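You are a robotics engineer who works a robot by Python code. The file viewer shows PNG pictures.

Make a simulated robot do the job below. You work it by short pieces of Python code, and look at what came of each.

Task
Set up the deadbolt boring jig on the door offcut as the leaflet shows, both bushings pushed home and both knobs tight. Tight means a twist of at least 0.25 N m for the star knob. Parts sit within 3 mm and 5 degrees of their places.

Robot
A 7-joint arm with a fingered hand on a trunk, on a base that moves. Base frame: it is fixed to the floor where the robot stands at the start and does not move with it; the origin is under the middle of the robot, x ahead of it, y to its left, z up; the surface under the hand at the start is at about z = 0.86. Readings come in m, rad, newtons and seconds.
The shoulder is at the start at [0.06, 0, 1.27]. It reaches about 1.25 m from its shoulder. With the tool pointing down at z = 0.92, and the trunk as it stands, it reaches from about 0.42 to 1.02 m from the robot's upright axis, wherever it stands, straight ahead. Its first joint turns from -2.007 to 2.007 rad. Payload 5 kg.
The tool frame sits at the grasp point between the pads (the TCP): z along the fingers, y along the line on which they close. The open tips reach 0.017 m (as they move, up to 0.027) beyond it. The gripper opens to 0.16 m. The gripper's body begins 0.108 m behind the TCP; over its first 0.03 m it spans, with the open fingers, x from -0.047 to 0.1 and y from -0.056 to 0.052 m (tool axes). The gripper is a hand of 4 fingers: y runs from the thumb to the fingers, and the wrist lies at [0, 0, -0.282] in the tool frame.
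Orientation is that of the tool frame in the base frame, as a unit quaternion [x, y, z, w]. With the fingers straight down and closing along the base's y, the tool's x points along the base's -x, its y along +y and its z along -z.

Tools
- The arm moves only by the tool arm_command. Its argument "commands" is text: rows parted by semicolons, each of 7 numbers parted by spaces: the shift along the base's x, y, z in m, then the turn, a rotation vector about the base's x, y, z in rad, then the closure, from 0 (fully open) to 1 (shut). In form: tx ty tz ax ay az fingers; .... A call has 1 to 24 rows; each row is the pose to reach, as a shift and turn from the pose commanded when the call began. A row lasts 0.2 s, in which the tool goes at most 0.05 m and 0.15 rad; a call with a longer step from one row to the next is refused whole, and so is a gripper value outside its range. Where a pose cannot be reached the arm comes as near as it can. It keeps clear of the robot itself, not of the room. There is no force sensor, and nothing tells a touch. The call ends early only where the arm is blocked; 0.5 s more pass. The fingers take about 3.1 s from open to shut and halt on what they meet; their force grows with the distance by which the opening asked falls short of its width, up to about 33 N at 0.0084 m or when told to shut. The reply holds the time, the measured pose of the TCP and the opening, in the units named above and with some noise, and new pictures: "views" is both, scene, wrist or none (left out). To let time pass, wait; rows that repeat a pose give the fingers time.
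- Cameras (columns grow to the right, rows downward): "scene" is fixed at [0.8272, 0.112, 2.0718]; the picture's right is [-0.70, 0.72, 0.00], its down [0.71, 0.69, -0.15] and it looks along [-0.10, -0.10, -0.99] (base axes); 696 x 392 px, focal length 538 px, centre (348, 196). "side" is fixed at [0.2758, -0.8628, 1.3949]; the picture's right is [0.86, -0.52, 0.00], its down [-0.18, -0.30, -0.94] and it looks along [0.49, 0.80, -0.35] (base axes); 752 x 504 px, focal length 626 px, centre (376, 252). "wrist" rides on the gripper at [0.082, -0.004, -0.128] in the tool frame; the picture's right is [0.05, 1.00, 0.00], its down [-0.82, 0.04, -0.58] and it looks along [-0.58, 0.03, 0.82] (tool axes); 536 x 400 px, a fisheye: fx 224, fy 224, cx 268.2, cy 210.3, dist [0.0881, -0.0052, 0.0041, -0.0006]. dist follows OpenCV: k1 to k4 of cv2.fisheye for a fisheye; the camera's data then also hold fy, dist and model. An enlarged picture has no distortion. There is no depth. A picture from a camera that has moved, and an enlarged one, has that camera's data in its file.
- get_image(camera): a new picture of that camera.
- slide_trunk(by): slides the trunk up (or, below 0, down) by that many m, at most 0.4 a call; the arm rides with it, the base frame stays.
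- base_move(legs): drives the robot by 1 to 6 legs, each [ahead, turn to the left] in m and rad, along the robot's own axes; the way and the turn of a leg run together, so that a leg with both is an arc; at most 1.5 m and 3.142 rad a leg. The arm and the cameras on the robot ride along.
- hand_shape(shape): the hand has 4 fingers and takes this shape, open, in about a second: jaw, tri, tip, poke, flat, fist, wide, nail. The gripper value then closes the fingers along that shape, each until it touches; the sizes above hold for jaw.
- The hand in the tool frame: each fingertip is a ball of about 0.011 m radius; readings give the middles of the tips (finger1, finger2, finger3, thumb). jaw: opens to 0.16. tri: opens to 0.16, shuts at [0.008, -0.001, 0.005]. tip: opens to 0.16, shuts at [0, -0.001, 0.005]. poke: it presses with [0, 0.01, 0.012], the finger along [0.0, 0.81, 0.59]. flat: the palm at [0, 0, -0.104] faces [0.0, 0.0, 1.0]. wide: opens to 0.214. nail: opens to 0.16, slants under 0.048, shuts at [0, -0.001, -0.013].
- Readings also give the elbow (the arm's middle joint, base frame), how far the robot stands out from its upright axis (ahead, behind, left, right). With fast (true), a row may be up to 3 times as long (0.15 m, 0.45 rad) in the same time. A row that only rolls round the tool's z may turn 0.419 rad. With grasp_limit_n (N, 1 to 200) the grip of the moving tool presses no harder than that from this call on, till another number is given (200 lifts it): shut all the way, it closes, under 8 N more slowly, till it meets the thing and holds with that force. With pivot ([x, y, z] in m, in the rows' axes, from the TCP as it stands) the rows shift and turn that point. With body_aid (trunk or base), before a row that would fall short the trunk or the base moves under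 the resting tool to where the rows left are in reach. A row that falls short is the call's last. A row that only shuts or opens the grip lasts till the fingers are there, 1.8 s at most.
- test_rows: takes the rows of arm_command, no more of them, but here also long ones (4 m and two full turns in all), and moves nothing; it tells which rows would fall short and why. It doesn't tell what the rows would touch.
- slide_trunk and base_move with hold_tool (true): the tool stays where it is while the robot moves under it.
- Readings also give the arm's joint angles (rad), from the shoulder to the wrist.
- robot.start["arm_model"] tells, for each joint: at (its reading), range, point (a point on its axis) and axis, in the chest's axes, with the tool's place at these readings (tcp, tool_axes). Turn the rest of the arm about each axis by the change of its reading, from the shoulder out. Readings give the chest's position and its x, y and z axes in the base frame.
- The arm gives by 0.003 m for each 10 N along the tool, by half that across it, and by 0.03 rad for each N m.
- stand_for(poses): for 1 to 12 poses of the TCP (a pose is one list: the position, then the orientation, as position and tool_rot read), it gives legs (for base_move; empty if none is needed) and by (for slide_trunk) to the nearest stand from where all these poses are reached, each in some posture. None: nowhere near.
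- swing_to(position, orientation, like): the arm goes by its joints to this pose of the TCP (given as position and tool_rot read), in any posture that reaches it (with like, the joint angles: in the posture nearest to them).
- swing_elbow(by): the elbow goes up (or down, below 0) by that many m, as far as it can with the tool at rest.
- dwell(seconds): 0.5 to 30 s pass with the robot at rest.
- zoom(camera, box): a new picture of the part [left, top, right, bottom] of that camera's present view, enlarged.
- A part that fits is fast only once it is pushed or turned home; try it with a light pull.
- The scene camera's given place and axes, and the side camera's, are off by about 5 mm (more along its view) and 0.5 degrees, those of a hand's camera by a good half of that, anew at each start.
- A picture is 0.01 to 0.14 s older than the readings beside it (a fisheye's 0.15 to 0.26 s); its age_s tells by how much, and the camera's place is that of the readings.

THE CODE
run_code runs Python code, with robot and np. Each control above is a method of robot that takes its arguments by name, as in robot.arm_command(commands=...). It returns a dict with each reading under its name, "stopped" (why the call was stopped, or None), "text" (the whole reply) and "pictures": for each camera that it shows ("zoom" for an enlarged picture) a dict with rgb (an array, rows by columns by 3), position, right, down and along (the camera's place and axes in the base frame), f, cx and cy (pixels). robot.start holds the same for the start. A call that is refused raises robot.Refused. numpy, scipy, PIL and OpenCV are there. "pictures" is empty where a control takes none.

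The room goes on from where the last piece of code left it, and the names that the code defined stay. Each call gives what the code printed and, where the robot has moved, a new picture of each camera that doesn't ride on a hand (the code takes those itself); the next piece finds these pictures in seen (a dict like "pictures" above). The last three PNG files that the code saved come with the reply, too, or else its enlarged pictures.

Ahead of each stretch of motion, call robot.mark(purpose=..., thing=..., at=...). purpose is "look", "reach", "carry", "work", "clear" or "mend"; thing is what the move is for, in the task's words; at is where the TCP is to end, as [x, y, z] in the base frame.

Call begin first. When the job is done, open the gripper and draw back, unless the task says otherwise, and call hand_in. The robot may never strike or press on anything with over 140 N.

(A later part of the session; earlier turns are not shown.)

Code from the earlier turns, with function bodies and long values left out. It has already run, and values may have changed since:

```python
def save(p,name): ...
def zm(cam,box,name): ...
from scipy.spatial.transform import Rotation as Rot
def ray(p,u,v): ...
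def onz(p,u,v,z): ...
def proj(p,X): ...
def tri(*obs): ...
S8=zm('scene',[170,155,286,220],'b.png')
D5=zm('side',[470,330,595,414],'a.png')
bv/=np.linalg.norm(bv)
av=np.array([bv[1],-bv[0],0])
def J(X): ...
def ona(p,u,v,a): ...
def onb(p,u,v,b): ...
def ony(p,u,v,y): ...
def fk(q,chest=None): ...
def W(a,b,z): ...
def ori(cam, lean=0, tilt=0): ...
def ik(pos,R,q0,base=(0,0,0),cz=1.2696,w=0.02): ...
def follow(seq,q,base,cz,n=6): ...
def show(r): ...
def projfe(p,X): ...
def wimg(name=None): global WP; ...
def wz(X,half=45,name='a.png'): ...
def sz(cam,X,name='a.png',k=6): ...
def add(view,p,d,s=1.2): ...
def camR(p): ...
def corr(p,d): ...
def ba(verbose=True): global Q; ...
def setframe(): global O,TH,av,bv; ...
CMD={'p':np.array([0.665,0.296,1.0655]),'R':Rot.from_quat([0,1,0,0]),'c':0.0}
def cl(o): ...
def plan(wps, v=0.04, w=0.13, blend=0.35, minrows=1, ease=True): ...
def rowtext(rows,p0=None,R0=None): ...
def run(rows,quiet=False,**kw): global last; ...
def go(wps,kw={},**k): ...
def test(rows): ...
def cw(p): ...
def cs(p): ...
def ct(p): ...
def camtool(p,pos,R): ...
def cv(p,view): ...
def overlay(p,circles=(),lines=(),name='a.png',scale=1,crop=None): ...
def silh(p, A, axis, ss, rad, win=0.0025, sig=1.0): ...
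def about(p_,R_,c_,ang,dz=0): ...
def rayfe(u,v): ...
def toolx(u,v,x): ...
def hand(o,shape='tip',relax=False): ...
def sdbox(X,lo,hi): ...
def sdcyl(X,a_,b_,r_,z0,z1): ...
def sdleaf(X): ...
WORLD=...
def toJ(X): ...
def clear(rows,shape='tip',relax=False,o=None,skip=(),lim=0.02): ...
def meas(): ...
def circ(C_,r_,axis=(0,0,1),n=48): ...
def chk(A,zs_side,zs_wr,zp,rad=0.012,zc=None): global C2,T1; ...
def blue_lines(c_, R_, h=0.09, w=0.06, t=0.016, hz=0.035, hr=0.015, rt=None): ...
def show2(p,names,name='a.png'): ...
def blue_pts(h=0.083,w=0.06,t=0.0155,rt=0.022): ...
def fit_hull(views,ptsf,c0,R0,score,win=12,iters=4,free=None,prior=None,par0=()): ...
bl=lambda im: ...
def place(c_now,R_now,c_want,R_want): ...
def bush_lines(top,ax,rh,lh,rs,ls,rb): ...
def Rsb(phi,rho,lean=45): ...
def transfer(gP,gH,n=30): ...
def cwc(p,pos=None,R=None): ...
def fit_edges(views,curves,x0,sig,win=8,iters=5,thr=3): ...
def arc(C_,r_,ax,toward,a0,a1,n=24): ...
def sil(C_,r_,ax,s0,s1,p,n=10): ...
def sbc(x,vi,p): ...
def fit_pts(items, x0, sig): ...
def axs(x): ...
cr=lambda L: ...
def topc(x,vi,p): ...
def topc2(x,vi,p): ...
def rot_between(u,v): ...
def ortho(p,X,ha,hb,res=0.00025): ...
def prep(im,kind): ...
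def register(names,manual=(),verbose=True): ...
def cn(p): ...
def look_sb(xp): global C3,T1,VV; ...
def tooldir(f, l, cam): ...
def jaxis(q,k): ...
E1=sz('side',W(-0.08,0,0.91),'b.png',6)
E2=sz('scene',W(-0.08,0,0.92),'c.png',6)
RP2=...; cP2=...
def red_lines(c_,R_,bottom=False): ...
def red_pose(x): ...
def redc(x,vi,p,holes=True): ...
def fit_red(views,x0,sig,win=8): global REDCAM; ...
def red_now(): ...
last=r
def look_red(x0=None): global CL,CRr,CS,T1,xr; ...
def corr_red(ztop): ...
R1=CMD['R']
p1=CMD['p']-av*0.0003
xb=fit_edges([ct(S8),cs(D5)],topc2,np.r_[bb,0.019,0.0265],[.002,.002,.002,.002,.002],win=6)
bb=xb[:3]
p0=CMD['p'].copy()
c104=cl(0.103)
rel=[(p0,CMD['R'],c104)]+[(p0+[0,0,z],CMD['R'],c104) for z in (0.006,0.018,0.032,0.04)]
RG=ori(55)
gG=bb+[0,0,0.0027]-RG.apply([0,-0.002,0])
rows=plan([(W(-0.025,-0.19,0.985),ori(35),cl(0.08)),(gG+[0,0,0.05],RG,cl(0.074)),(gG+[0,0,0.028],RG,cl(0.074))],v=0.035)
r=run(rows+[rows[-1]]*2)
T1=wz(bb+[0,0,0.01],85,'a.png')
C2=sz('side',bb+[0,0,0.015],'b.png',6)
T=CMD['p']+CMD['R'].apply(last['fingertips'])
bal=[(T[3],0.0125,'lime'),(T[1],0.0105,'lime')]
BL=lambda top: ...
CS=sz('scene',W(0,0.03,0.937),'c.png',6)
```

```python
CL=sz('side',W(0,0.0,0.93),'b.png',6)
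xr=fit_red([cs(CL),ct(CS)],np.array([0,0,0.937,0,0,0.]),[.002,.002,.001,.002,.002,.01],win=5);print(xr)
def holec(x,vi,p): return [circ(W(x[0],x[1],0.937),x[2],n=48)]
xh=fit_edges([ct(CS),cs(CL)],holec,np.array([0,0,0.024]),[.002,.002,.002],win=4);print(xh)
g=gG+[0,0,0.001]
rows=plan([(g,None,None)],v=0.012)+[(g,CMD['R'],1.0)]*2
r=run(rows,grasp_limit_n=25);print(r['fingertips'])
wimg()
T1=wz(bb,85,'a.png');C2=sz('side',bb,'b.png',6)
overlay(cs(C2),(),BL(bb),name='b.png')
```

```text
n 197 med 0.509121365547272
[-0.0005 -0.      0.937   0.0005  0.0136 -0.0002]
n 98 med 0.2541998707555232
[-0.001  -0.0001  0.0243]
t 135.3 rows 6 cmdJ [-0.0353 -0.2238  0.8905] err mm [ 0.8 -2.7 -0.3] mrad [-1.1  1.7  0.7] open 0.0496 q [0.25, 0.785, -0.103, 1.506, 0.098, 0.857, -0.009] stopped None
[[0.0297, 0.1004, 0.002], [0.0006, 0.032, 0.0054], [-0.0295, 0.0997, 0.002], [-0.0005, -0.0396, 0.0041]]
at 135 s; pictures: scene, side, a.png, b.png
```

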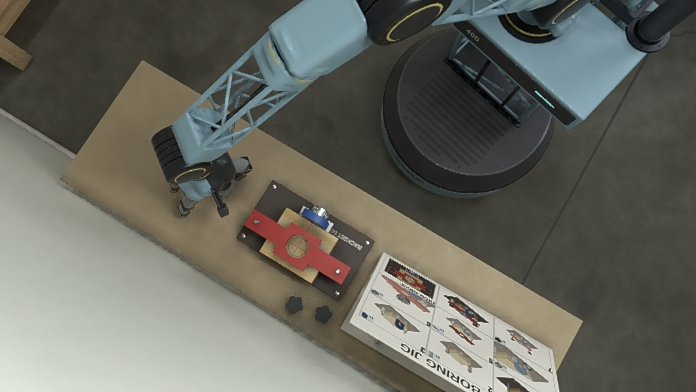

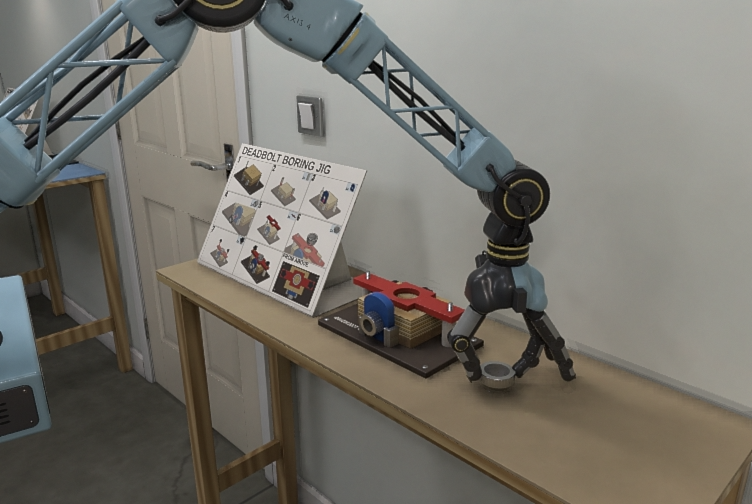

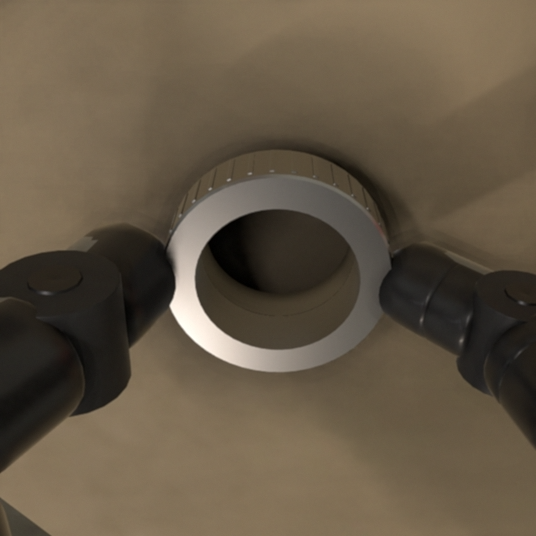

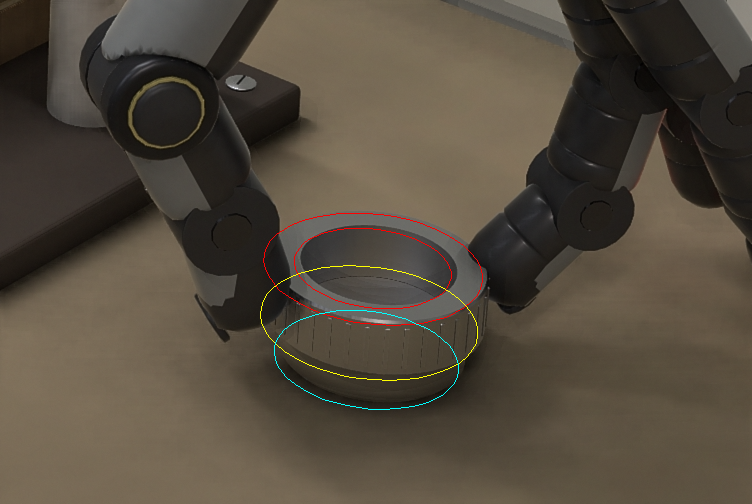

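```python
del WORLD['bigB']
g=CMD['p'].copy()
hB=CMD['R'].inv().apply(bb+[0,0,0.0005]-g)+[0,0.0013,0]
RH=ori(135);HC=W(-0.0007,0,0.937)
tgt=HC+[0,0,0.032]-RH.apply(hB)
robot.mark(purpose='carry',thing='large bushing into the red plate',at=list(tgt-[0,0,0.016]))
rows=plan([(g+[0,0,0.03],None,None),(W(-0.035,-0.19,1.0),ori(72),None),(W(-0.005,-0.03,1.0),ori(130),None),(tgt,RH,None)],v=0.028)
clear(rows,relax=True,o=0.05);print([np.round(J(a_+b_.apply(hB))-[0,0,0.027],3) for a_,b_,c_ in rows])
r=run(rows+[rows[-1]]*2);print(r['fingertips'])
wimg('a.png')
T1=wz(HC+[0,0,0.02],85,'b.png');C2=sz('side',HC+[0,0,0.02],'c.png',6)
```

```text
table 14 (f2tip,row 0); redA 19 (f2tip,row 15); redM 19 (f2tip,row 15)
[array([-0.036, -0.223,  0.875]), array([-0.036, -0.219,  0.901]), array([-0.036, -0.208,  0.926]), array([-0.036, -0.198,  0.95 ]), array([-0.034, -0.184,  0.965]), array([-0.031, -0.166,  0.97 ]), array([-0.028, -0.146,  0.97 ]), array([-0.024, -0.127,  0.97 ]), array([-0.02 , -0.107,  0.97 ]), array([-0.016, -0.087,  0.97 ]), array([-0.013, -0.068,  0.97 ]), array([-0.009, -0.048,  0.97 ]), array([-0.005, -0.029,  0.966]), array([-0.002, -0.009,  0.95 ]), array([-0.001, -0.   ,  0.942])]
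t 138.9 rows 17 cmdJ [-0.0002  0.0005  0.9722] err mm [-2.2  1.  -0.1] mrad [ 1.9 -0.5  1.2] open 0.0498 q [0.18, 0.602, 0.232, 1.662, -0.166, 0.897, -0.901] stopped None
[[0.0304, 0.0938, 0.0044], [0.0006, 0.032, 0.0054], [-0.0295, 0.0997, 0.002], [-0.0005, -0.0396, 0.0041]]
at 139 s; pictures: scene, side, a.png, b.png, c.png
```

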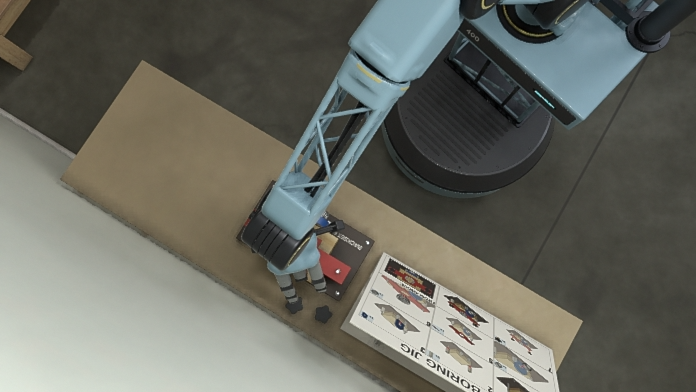

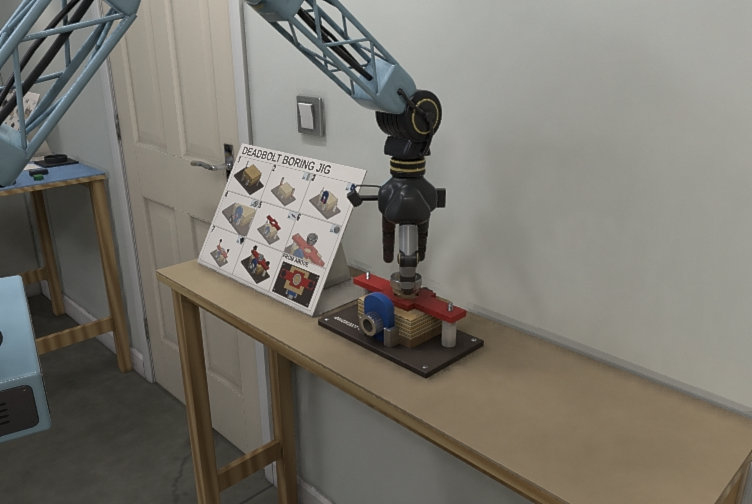

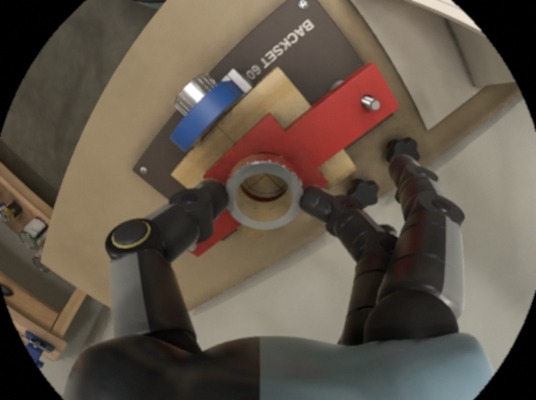

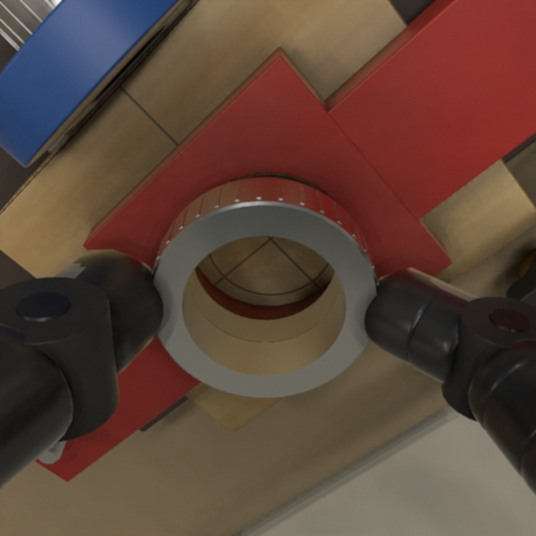

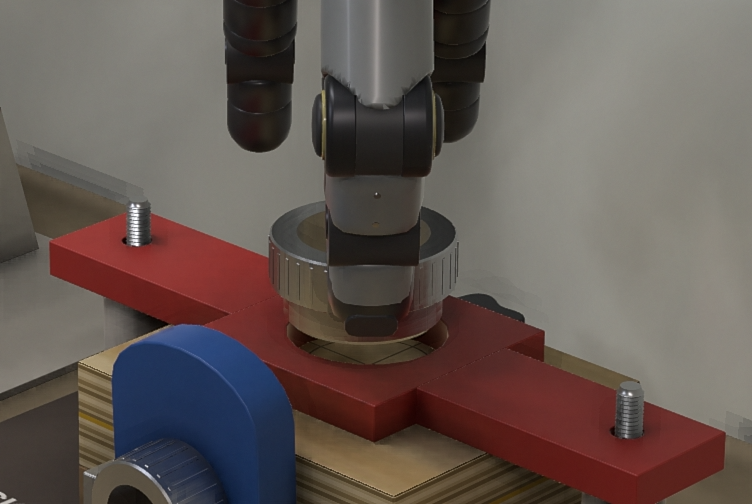

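```python
rp=lambda x,y:W(x-0.0005,y,0.937)
man=[(n,X,T1,np.array(uv,float)) for n,X,uv in [('cross',Q['cross'],(270,238)),('c1',rp(-0.038,0.038),(281,53)),('c2',rp(-0.038,-0.038),(84,246)),('c3',rp(0.038,0.038),(452,265)),('c4',rp(0.02,-0.12),(68,481))]]
register(['text','screw_fl','screw_fr'],man)
def bax(x): ax=av*x[3]+bv*x[4]+np.array([0,0,-1.]);return W(*x[:3]),ax/np.linalg.norm(ax)
def bbc(x,vi,p):
    top,ax=bax(x);tw=p['position']-top
    if vi==0: return [arc(top,0.0199,ax,tw,-180,170,48),arc(top,0.0275,ax,tw,120,240,24),arc(top,0.0275,ax,tw,-55,55,24),arc(top+ax*0.0158,0.028,ax,tw,-45,45,16)]
    return [arc(top,0.0275,ax,tw,45,135,14),arc(top,0.0275,ax,tw,-135,-45,14),arc(top,0.0199,ax,tw,60,120,8),arc(top,0.0199,ax,tw,-120,-60,8)]+sil(top,0.0281,ax,0.004,0.013,p,6)+sil(top,0.0238,ax,0.022,0.025,p,4)
VV=[cn(T1),cs(C2)]
xb=fit_edges(VV,bbc,np.array([-0.0015,0.001,0.969,0,0]),[.003,.003,.003,.05,.05],win=8);print(xb,J(bax(xb)[0]+bax(xb)[1]*0.027))
hole=[(circ(HC,0.0243),'lime')]
overlay(VV[0],lines=[(L,'red') for L in bbc(xb,0,VV[0])]+hole,name='a.png',scale=2,crop=(120,140,420,430))
overlay(VV[1],lines=[(L,'red') for L in bbc(xb,1,VV[1])]+hole,name='b.png',scale=3,crop=(250,190,480,380))
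```

```text
reg [-0.8846 -0.5446 -1.0996 -1.0205  4.1529 -1.6908] {'cross': 0.13, 'c1': 0.59, 'c2': 0.45, 'c3': 0.55, 'c4': 0.33, 'text': 0.05, 'screw_fr': 0.27}
n 174 med 0.48880361704177283
[-0.0026  0.0003  0.9701  0.014  -0.0154] [-0.0022 -0.0001  0.9431]
at 139 s; pictures: a.png, b.png
```

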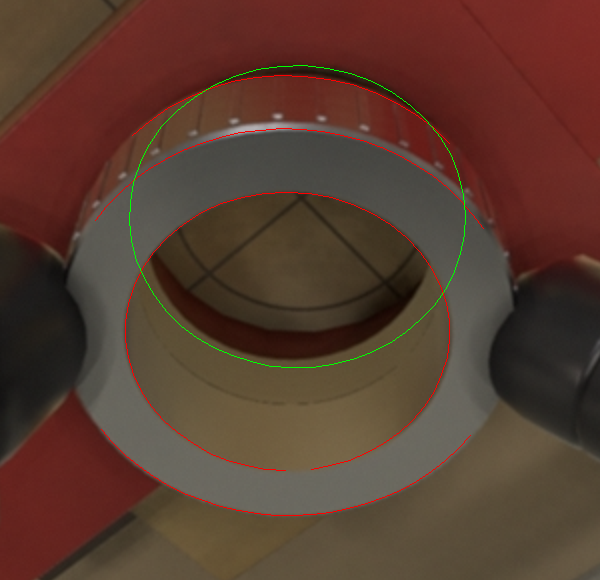

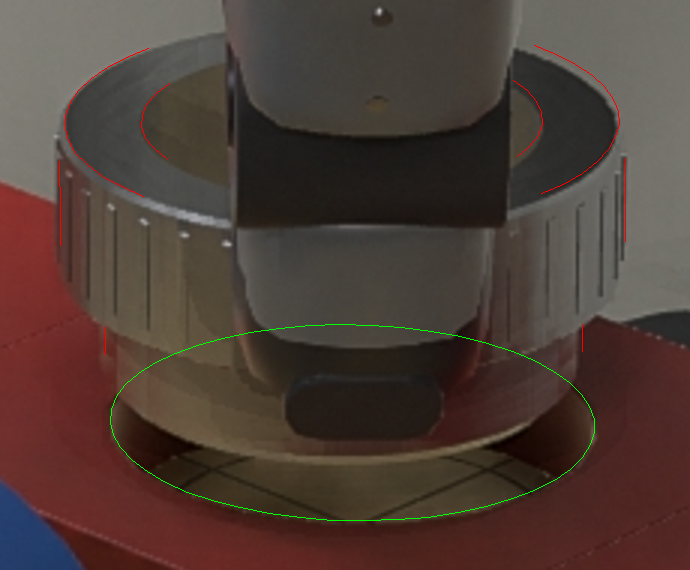

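```python
top,ax=bax(xb);dR=Rot.from_rotvec(rot_between(ax,np.array([0,0,-1.])).as_rotvec()*0.5)
bot=top+ax*0.027
p1,R1=place(bot,Rot.identity(),bot+av*0.0013,dR)
r=run([(p1-[0,0,z],R1,1.0) for z in (0.002,0.005,0.008,0.011,0.0135,0.0135)])
def look_bb(z):
    global T1,C2,VV,xb
    wimg();T1=wz(HC+[0,0,0.012],85,'b.png');C2=sz('side',HC+[0,0,0.012],'c.png',6)
    register(['text','screw_fl','screw_fr'])
    VV=[cn(T1),cs(C2)]
    xb=fit_edges(VV,lambda x,vi,p:bbc(x,vi,p)[:6 if vi else 4],np.array([-0.0007,0,z,0,0]),[.002,.002,.003,.02,.02],win=8);print(xb)
    overlay(VV[1],lines=[(L,'red') for L in bbc(xb,1,VV[1])[:6]]+[(arc(HC,0.028,np.array([0,0,1.]),VV[1]['position']-HC,-90,90),'lime')],name='c.png',scale=3,crop=(250,190,480,380))
look_bb(0.9565)
```

```text
t 140.2 rows 6 cmdJ [0.0013 0.0003 0.9587] err mm [ 0.  -0.8  0.6] mrad [ 2.1 -2.5 -0.8] open 0.0497 q [0.182, 0.627, 0.232, 1.651, -0.164, 0.89, -0.906] stopped None
reg [ 0.0549  1.0944 -3.5439 -0.3759  0.0372 -1.9296] {'text': 0.03, 'screw_fr': 0.03}
n 151 med 0.6031890460566596
[ 0.0007 -0.0011  0.9577  0.0278 -0.0351]
at 140 s; pictures: scene, side, b.png, c.png
```

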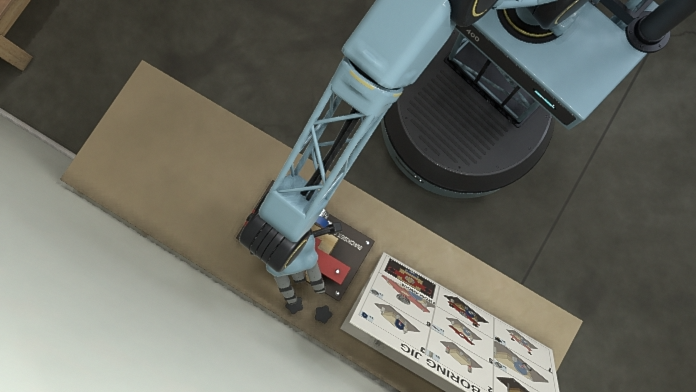

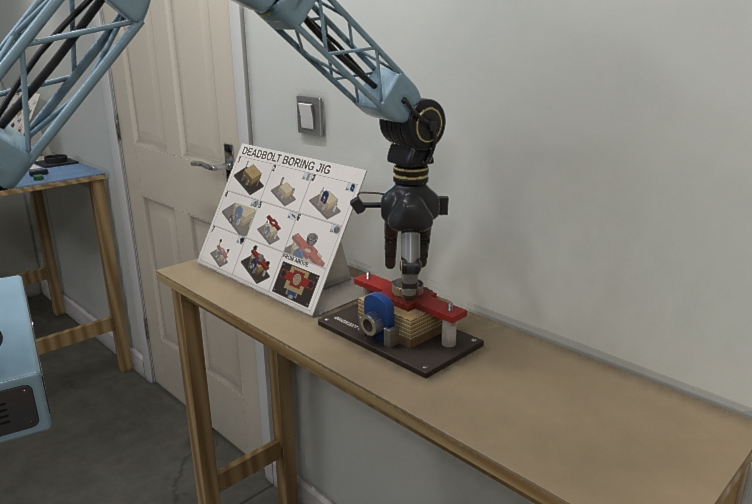

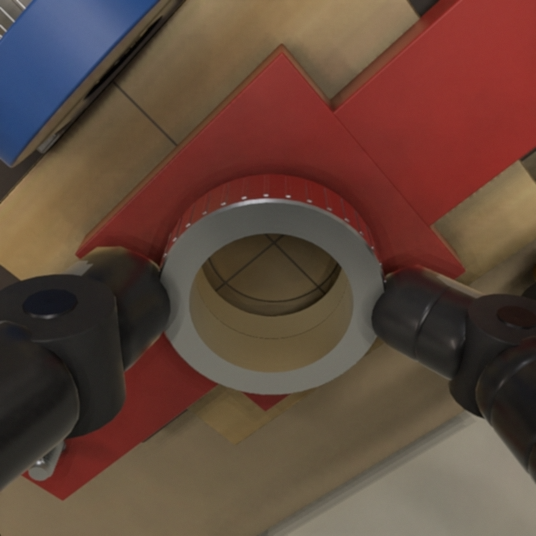

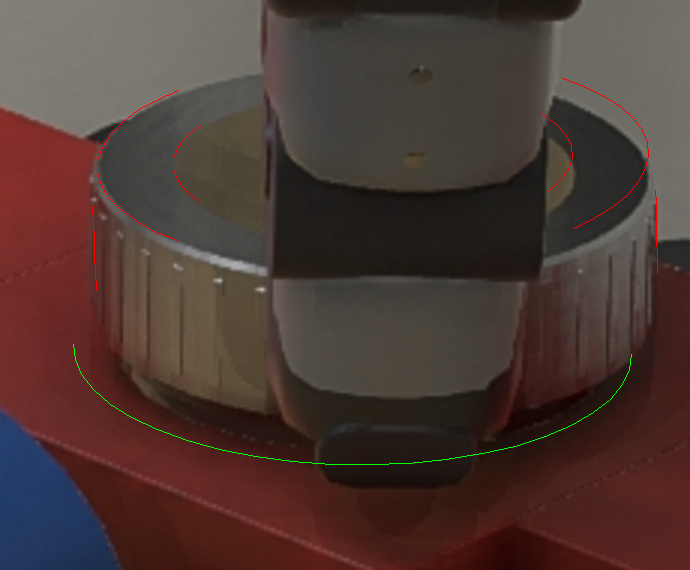

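```python
xr2=fit_red([cs(C2)],np.array([-0.0005,0,0.937,0,0,0.]),[.001,.001,.0003,.001,.001,.005],win=5);print(xr2)
rp=lambda x,y:W(x+xr2[0],y+xr2[1],0.937)
man=[(n,X,T1,np.array(uv,float)) for n,X,uv in [('cross',Q['cross'],(273,238.5)),('c1',rp(-0.038,0.038),(282,50)),('c2',rp(-0.038,-0.038),(77,256)),('c3',rp(0.038,0.038),(465,274)),('c4',rp(0.02,-0.12),(64,500)),('c5',rp(0.038,-0.038),(265,410))]]
register(['text','screw_fl','screw_fr'],man)
VV=[cn(T1),cs(C2)]
xb=fit_edges(VV,lambda x,vi,p:bbc(x,vi,p)[:6 if vi else 3],np.array([0.0005,-0.0005,0.957,-0.01,0.01]),[.002,.002,.003,.03,.03],win=5);print(xb,J(bax(xb)[0]+bax(xb)[1]*0.027))
overlay(VV[1],lines=[(L,'red') for L in bbc(xb,1,VV[1])[:6]]+[(arc(HC,0.0243,np.array([0,0,1.]),VV[1]['position']-HC,-90,90),'lime')],name='c.png',scale=3,crop=(250,190,480,380))
overlay(VV[0],lines=[(L,'red') for L in bbc(xb,0,VV[0])],name='a.png',scale=2,crop=(120,140,420,430))
```

```text
n 93 med 0.26588744432824596
[ 0.001   0.0001  0.9365 -0.0005  0.0155  0.0004]
reg [ 0.7118  1.6782 -4.4103  0.1908 -0.1899 -1.7851] {'cross': 1.19, 'c1': 0.57, 'c2': 0.62, 'c3': 0.83, 'c4': 0.04, 'c5': 0.58, 'text': 0.69, 'screw_fr': 0.22}
n 97 med 0.3820926739579047
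[ 0.0012 -0.0008  0.9563 -0.0152 -0.0018] [ 0.0008 -0.0009  0.9293]
at 140 s; pictures: c.png, a.png
```

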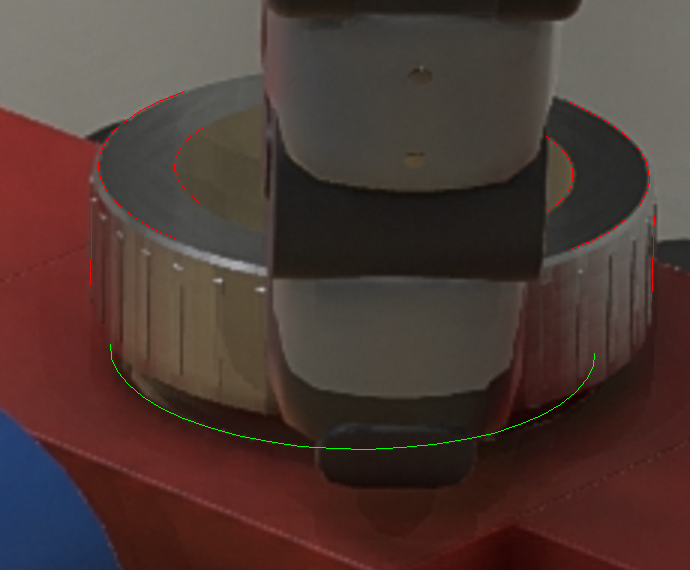

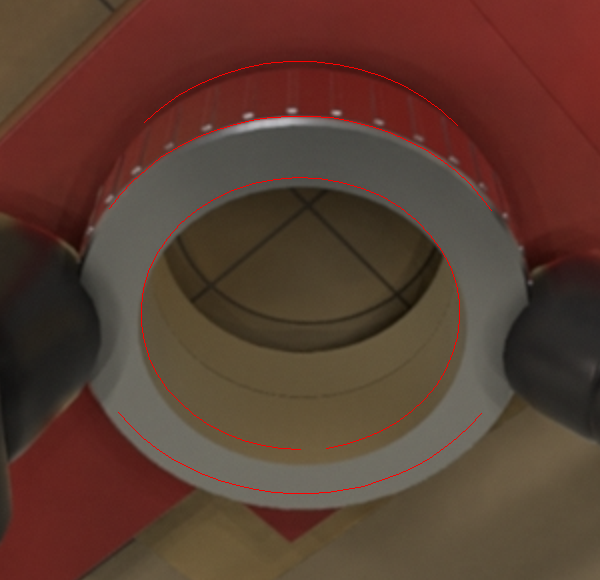

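```python
p1=CMD['p']-av*0.001+bv*0.0006;R1=CMD['R']
robot.mark(purpose='work',thing='large bushing, push home',at=list(p1-[0,0,0.004]))
r=run([(p1-[0,0,z],R1,1.0) for z in (0.001,0.003,0.005,0.007,0.009,0.009)]);print(r['fingertips'])
wimg();T1=wz(HC+[0,0,0.012],70,'b.png');C2=sz('side',HC+[0,0,0.012],'c.png',6)
VV=[cs(C2)]
xb=fit_edges(VV,lambda x,vi,p:bbc(x,1,p)[:6],np.array([0,0,0.953,0,0]),[.0005,.0005,.003,.02,.02],win=6);print(xb)
overlay(VV[0],lines=[(L,'red') for L in bbc(xb,1,VV[0])[:6]]+[(arc(W(0,0,0.937),0.028,np.array([0,0,1.]),VV[0]['position']-HC,-90,90),'lime')],name='c.png',scale=3,crop=(250,190,480,380))
```

```text
t 141.5 rows 6 cmdJ [0.0003 0.0009 0.9497] err mm [-0.3 -0.5  5.9] mrad [-1.  -5.8 -0.7] open 0.0498 q [0.18, 0.63, 0.23, 1.658, -0.169, 0.876, -0.902] stopped None
[[0.0304, 0.0938, 0.0044], [0.0006, 0.032, 0.0054], [-0.0295, 0.0997, 0.002], [-0.0001, -0.0392, 0.0024]]
n 55 med 0.27473760954005016
[ 0.0002 -0.0007  0.9521 -0.0053 -0.0015]
at 142 s; pictures: scene, side, b.png, c.png
```

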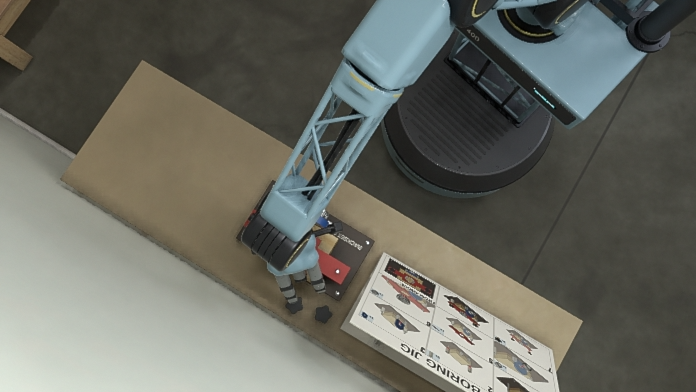

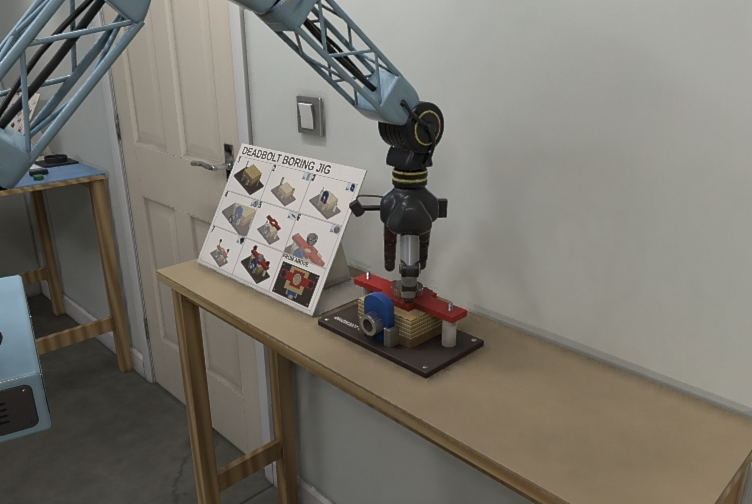

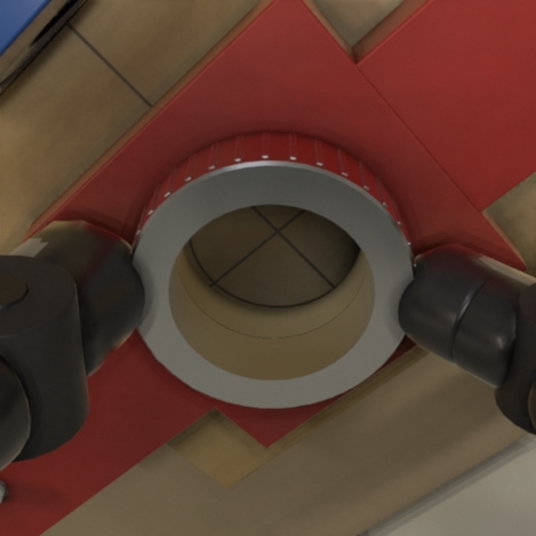

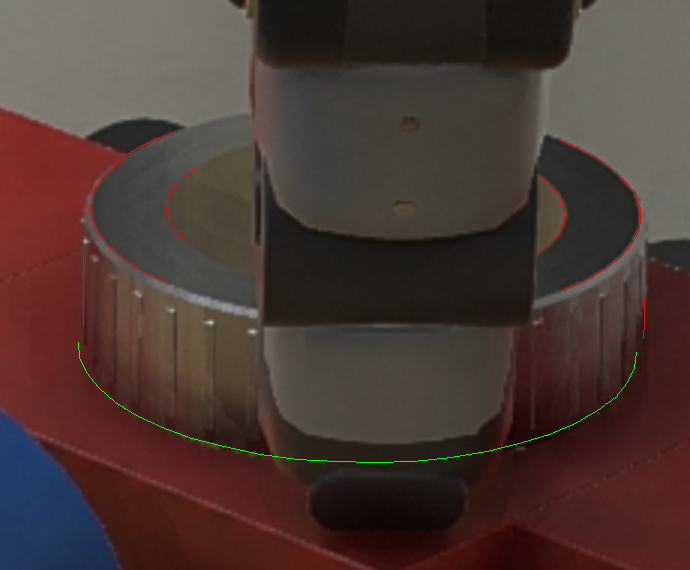

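```python
pdn=CMD['p'].copy()
robot.mark(purpose='work',thing='large bushing, light pull to check the fit',at=list(pdn+[0,0,0.010]))
r=run([(pdn+[0,0,z],R1,1.0) for z in (0.004,0.007,0.009,0.010,0.010)]);print(r['fingertips'])
C2=sz('side',HC+[0,0,0.012],'c.png',6)
xb=fit_edges([cs(C2)],lambda x,vi,p:bbc(x,1,p)[:6],np.array([0,0,0.956,0,0]),[.0005,.0005,.003,.02,.02],win=8);print(xb)
xr2=fit_red([cs(C2)],np.array([0,0,0.939,0,0,0.]),[.0003,.0003,.004,.02,.01,.005],win=12);print(xr2)
```

```text
t 142.6 rows 5 cmdJ [0.0003 0.0009 0.9597] err mm [-0.3  0.6  0.4] mrad [ 2.1 -2.5  1.2] open 0.0497 q [0.182, 0.623, 0.234, 1.658, -0.164, 0.885, -0.906] stopped None
[[0.0304, 0.0938, 0.0044], [0.0006, 0.032, 0.0054], [-0.0295, 0.0997, 0.002], [-0.0003, -0.0384, 0.0035]]
n 54 med 0.2611011841085242
[-0.0001  0.0002  0.9556 -0.006  -0.0072]
n 94 med 0.28149046798024896
[ 0.0003 -0.0001  0.9367 -0.0009  0.0155 -0.0013]
at 143 s; pictures: scene, side, c.png
```

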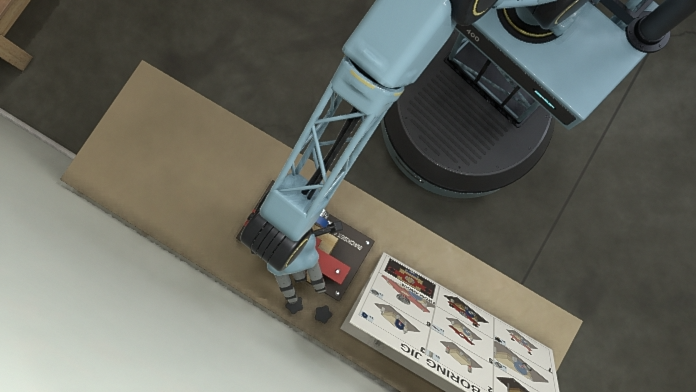

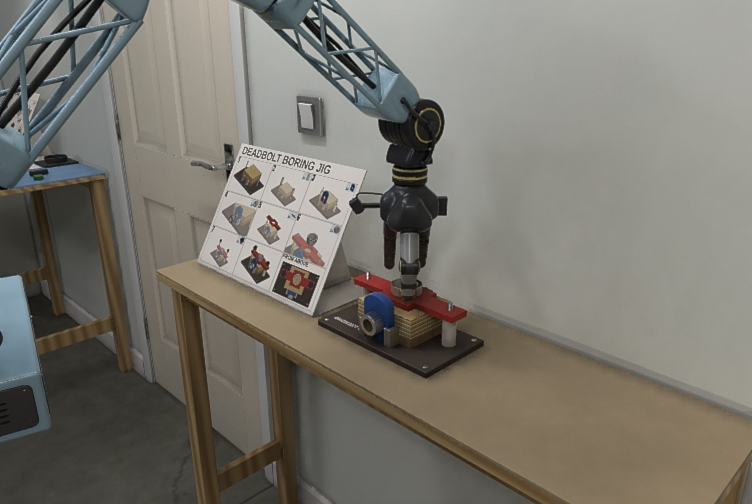

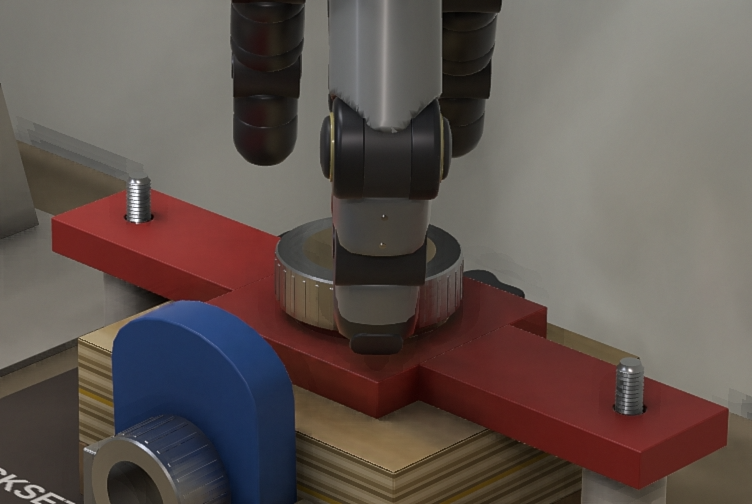

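```python
pu=CMD['p'].copy()
robot.mark(purpose='mend',thing='large bushing, lift clear and seat again',at=list(pu-[0,0,0.004]))
r=run([(pu+[0,0,z],R1,1.0) for z in (0.004,0.011,0.018,0.021,0.021)])
C2=sz('side',HC+[0,0,0.02],'c.png',6)
xb=fit_edges([cs(C2)],lambda x,vi,p:bbc(x,1,p)[:6],np.array([0,0,0.9768,0,0]),[.0005,.0005,.003,.02,.02],win=8);print(xb)
```

```text
t 143.9 rows 5 cmdJ [0.0003 0.0009 0.9807] err mm [ 1.3  0.7 -0.8] mrad [ 2.1 -2.5  1.2] open 0.0497 q [0.183, 0.602, 0.237, 1.641, -0.159, 0.923, -0.908] stopped None
n 56 med 0.28708006651198814
[ 0.0002 -0.0004  0.9777 -0.0111 -0.0077]
at 144 s; pictures: scene, side, c.png
```

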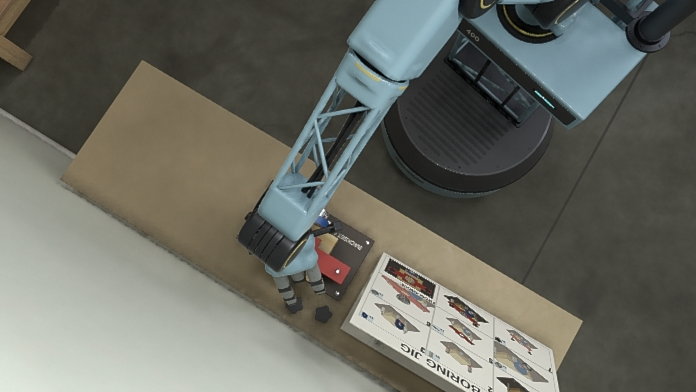

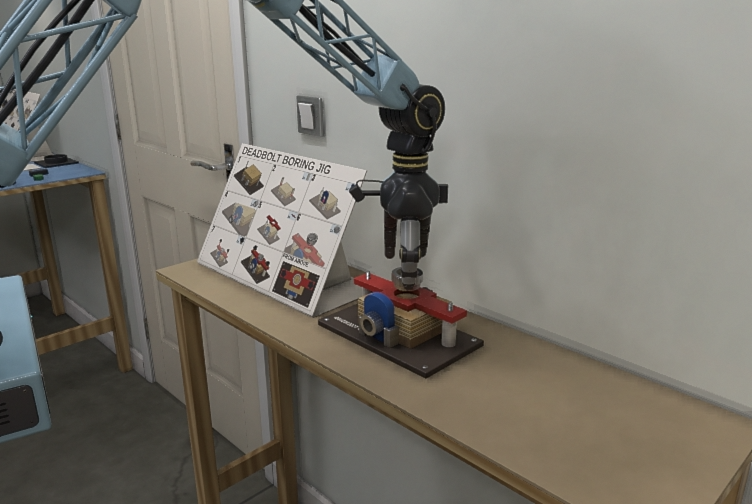

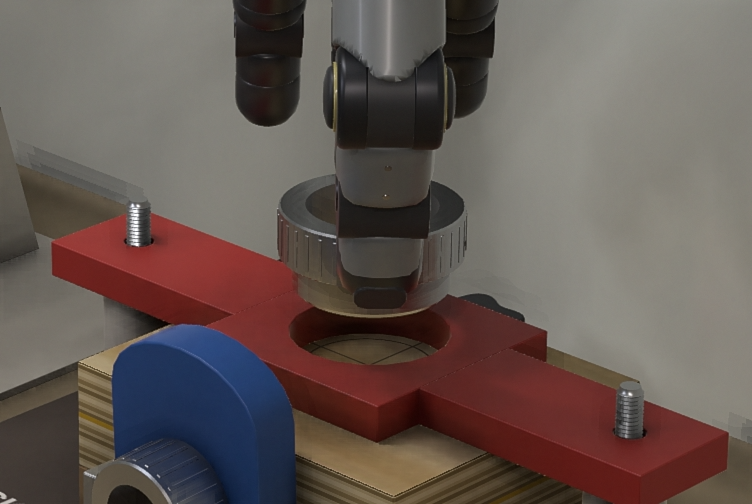

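```python
pc=CMD['p']*[1,1,0]-av*0.0002+bv*0.0002
Z=lambda z:pc+[0,0,z]
c66=cl(0.066);c21=cl(0.021)
rows=[(Z(z),R1,1.0) for z in (0.976,0.970,0.966,0.962,0.958,0.9555)]+[(Z(0.9555),R1,c66)]
rows+=[(Z(0.962),R1,c66),(Z(0.971),R1,c66),(Z(0.976),R1,cl(0.058)),(Z(0.976)+R1.apply([0,-0.0015,0]),R1,cl(0.05)),(Z(0.976)+R1.apply([0,-0.0015,0]),R1,c21)]
r=run(rows);print(r['fingertips'])
wimg();T1=wz(HC+[0,0,0.02],70,'b.png');C2=sz('side',HC+[0,0,0.02],'c.png',6)
xb=fit_edges([cs(C2)],lambda x,vi,p:bbc(x,1,p)[:6],np.array([0,0,0.9525,0,0]),[.0005,.0005,.003,.02,.02],win=6);print(xb)
```

```text
t 148.8 rows 12 cmdJ [-0.001  0.     0.976] err mm [-0.2  1.1  0.1] mrad [ 2.1 -2.5  1.2] open 0.0193 q [0.185, 0.606, 0.237, 1.648, -0.159, 0.913, -0.909] stopped None
[[0.0298, 0.1242, -0.0147], [-0.0002, 0.0192, 0.0062], [-0.0304, 0.1236, -0.014], [0.0001, -0.0216, 0.0041]]
n 55 med 0.2638161660187295
[-0.0004  0.0001  0.9523 -0.003  -0.0015]
at 149 s; pictures: scene, side, b.png, c.png
```

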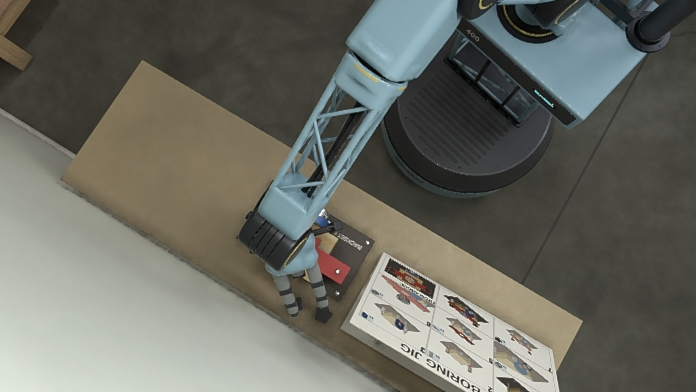

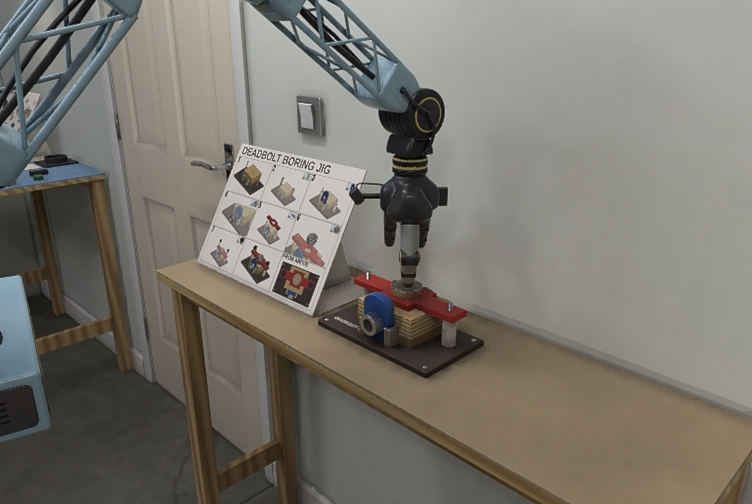

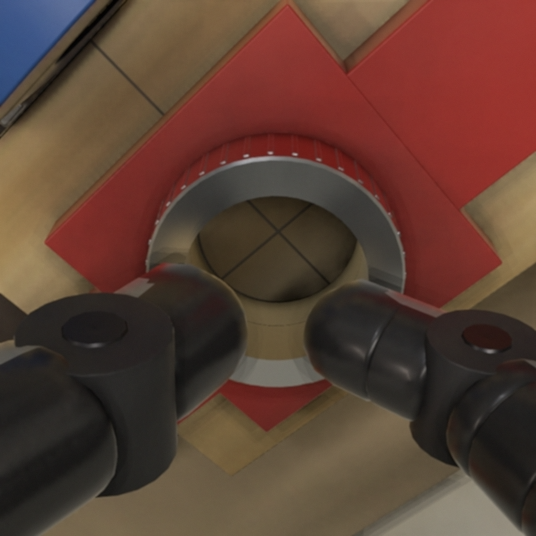

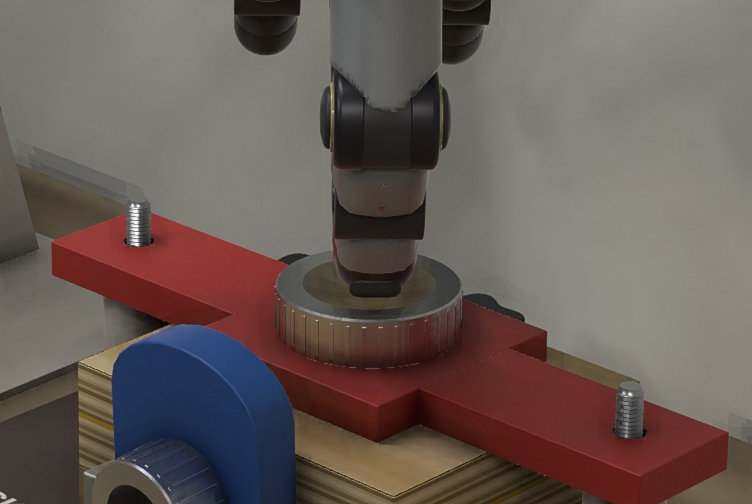

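```python
pc=CMD['p']*[1,1,0];c24=cl(0.0245)
robot.mark(purpose='work',thing='large bushing, press home with the fingertips',at=list(Z(0.968)))
r=run([(Z(z),R1,c24) for z in (0.973,0.970,0.967,0.964,0.961,0.9585,0.9585,0.9585)]);print(r['fingertips'])
wimg();T1=wz(HC+[0,0,0.02],70,'b.png');C2=sz('side',HC+[0,0,0.02],'c.png',6)
xb=fit_edges([cs(C2)],lambda x,vi,p:bbc(x,1,p)[:6],np.array([0,0,0.9525,0,0]),[.0005,.0005,.003,.02,.02],win=6);print(xb)
```

```text
t 150.9 rows 8 cmdJ [-0.001   0.      0.9585] err mm [ 0.7 -0.2 10.1] mrad [-9.5  0.7 -2.6] open 0.0224 q [0.173, 0.618, 0.227, 1.644, -0.173, 0.909, -0.895] stopped None
[[0.0299, 0.1244, -0.015], [0.0005, 0.0184, 0.005], [-0.0304, 0.1236, -0.014], [0.0003, -0.0181, 0.0017]]
n 55 med 0.24339503718334102
[-0.0002  0.0002  0.9522 -0.003  -0.0008]
at 151 s; pictures: scene, side, b.png, c.png
```

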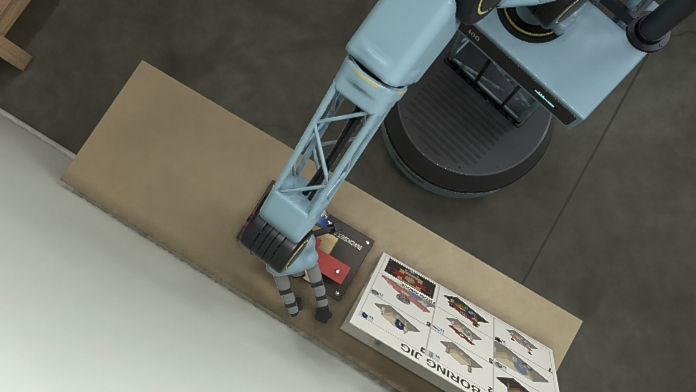

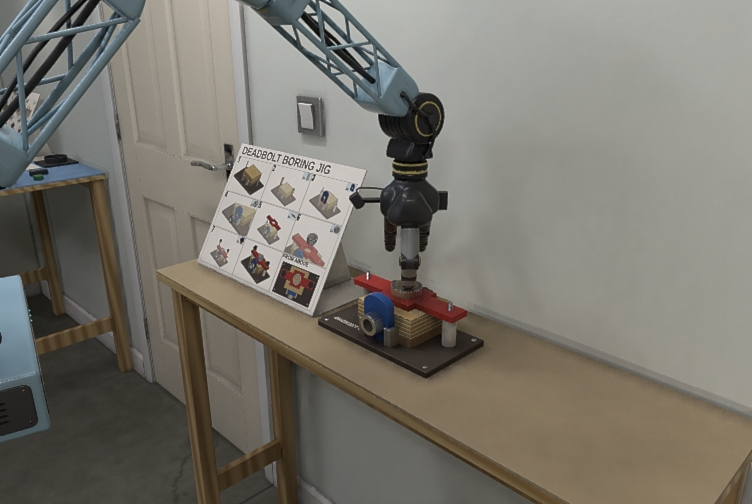

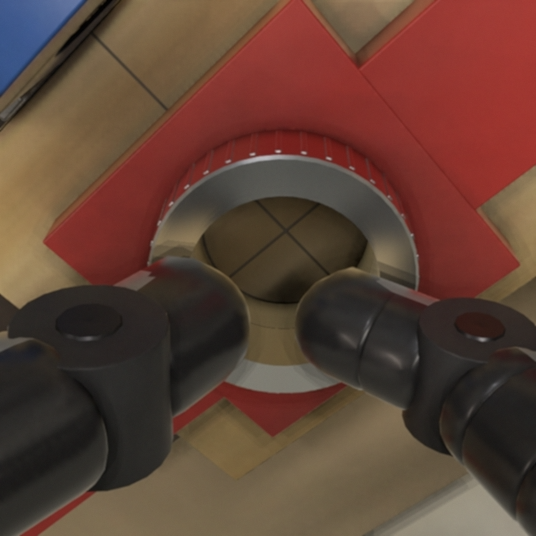

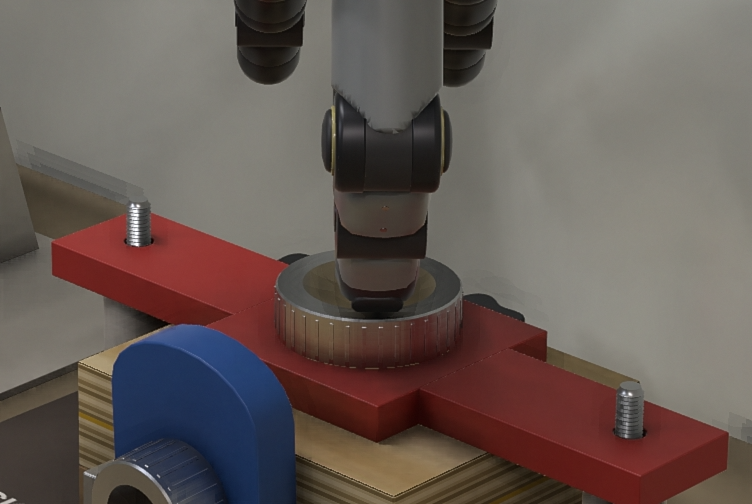

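```python
pg=pc+R1.apply([0,0.0015,0])+[0,0,0.9568]
robot.mark(purpose='work',thing='large bushing, light pull to check the fit',at=list(pg+[0,0,0.004]))
rows=[(Z(z),R1,c24) for z in (0.965,0.972,0.9745)]+[(Z(0.9745),R1,c66)]+[(pg+[0,0,z],R1,c66) for z in (0.011,0.004,0)]+[(pg,R1,1.0)]*2
rows+=[(pg+[0,0,z],R1,1.0) for z in (0.0015,0.003,0.0045,0.0045)]
r=run(rows,grasp_limit_n=9);print(r['fingertips'])
C2=sz('side',HC+[0,0,0.012],'c.png',6)
xb=fit_edges([cs(C2)],lambda x,vi,p:bbc(x,1,p)[:6],np.array([0,0,0.955,0,0]),[.0005,.0005,.003,.02,.02],win=10);print(xb)
xr2=fit_red([cs(C2)],np.array([0,0,0.939,0,0,0.]),[.0003,.0003,.004,.02,.01,.005],win=12);print(xr2)
```

```text
t 155.9 rows 13 cmdJ [0.0001 0.0011 0.9613] err mm [-0.7  0.6 -0.9] mrad [ 2.6 -0.6 -0.7] open 0.0495 q [0.18, 0.625, 0.232, 1.651, -0.164, 0.895, -0.904] stopped None
[[0.0301, 0.0938, 0.0038], [0.0001, 0.0345, 0.0063], [-0.0301, 0.1024, 0.0026], [0.0, -0.0386, 0.0036]]
n 56 med 0.23948673746069635
[ 0.      0.      0.9565 -0.0122 -0.0049]
n 92 med 0.2737921492540021
[ 0.0002 -0.0001  0.9367 -0.0011  0.0144 -0.0015]
at 156 s; pictures: scene, side, c.png
```

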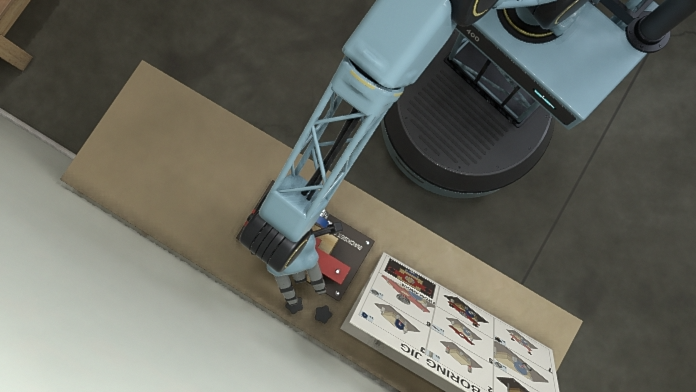

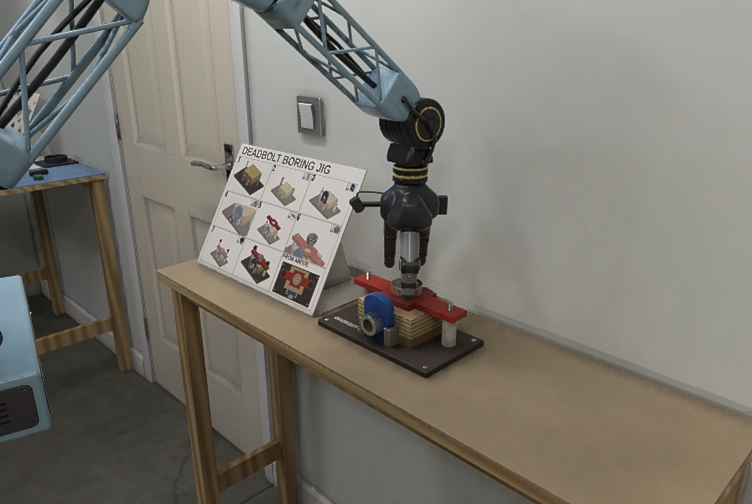

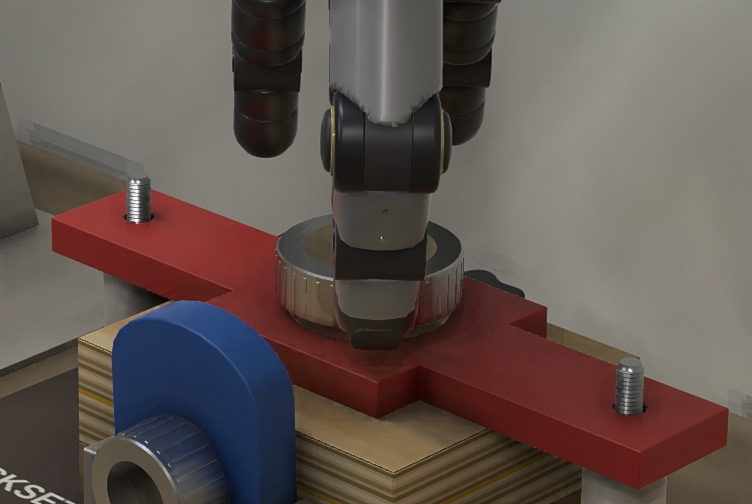

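```python
def sbc2(x,vi,p):
    top,ax=axs(x);tw=p['position']-top
    if vi==0: return [arc(top,0.0119,ax,tw,-180,170,36),arc(top,0.0182,ax,tw,-180,170,48),arc(top+ax*0.02,0.0187,ax,tw,-60,60)]
    return [arc(top+ax*0.0005,0.0187,ax,tw,-60,60)]+sil(top,0.0189,ax,0.004,0.014,p,6)
VV=[cs(E1),ct(E2)]
xs=fit_edges(VV,sbc2,np.array([-0.0975,0.0005,0.9062,0,0.05]),[.002,.002,.002,.03,.05],win=6);print(xs,np.degrees(xs[4]))
top,ax=axs(xs);print('head inner face minus plate front face (mm)',(RP2.inv().apply(top+ax*0.02-cP2)-[-0.008,0,0.035])*1000)
overlay(VV[0],lines=[(L,'red') for L in sbc2(xs,0,VV[0])],name='a.png',scale=4,crop=(260,195,450,385))
def hh(x,vi,p):
    tw=p['position']-bb;ax=np.array([0,0,-1.]);return [arc(bb+ax*x[0],x[1],ax,tw,-60,60)]+sil(bb,x[1],ax,0.003,0.012,p,6)
print('head height, radius',fit_edges([cs(D5)],hh,np.array([0.0155,0.028]),[.002,.001],win=5))
Z1=sz('side',HC+[0,0,0.008],'b.png',10)
wimg();Z2=wz(HC+bv*0.015-av*0.015+[0,0,0.008],40,'c.png')
```

```text
n 138 med 0.2556336184250317
[-0.0977  0.0003  0.9066  0.0058  0.0373] 2.136213798335181
head inner face minus plate front face (mm) [-0.2749 -0.1206  0.2401]
n 36 med 0.2480732194165295
head height, radius [0.015  0.0282]
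at 156 s; pictures: a.png, b.png, c.png
```

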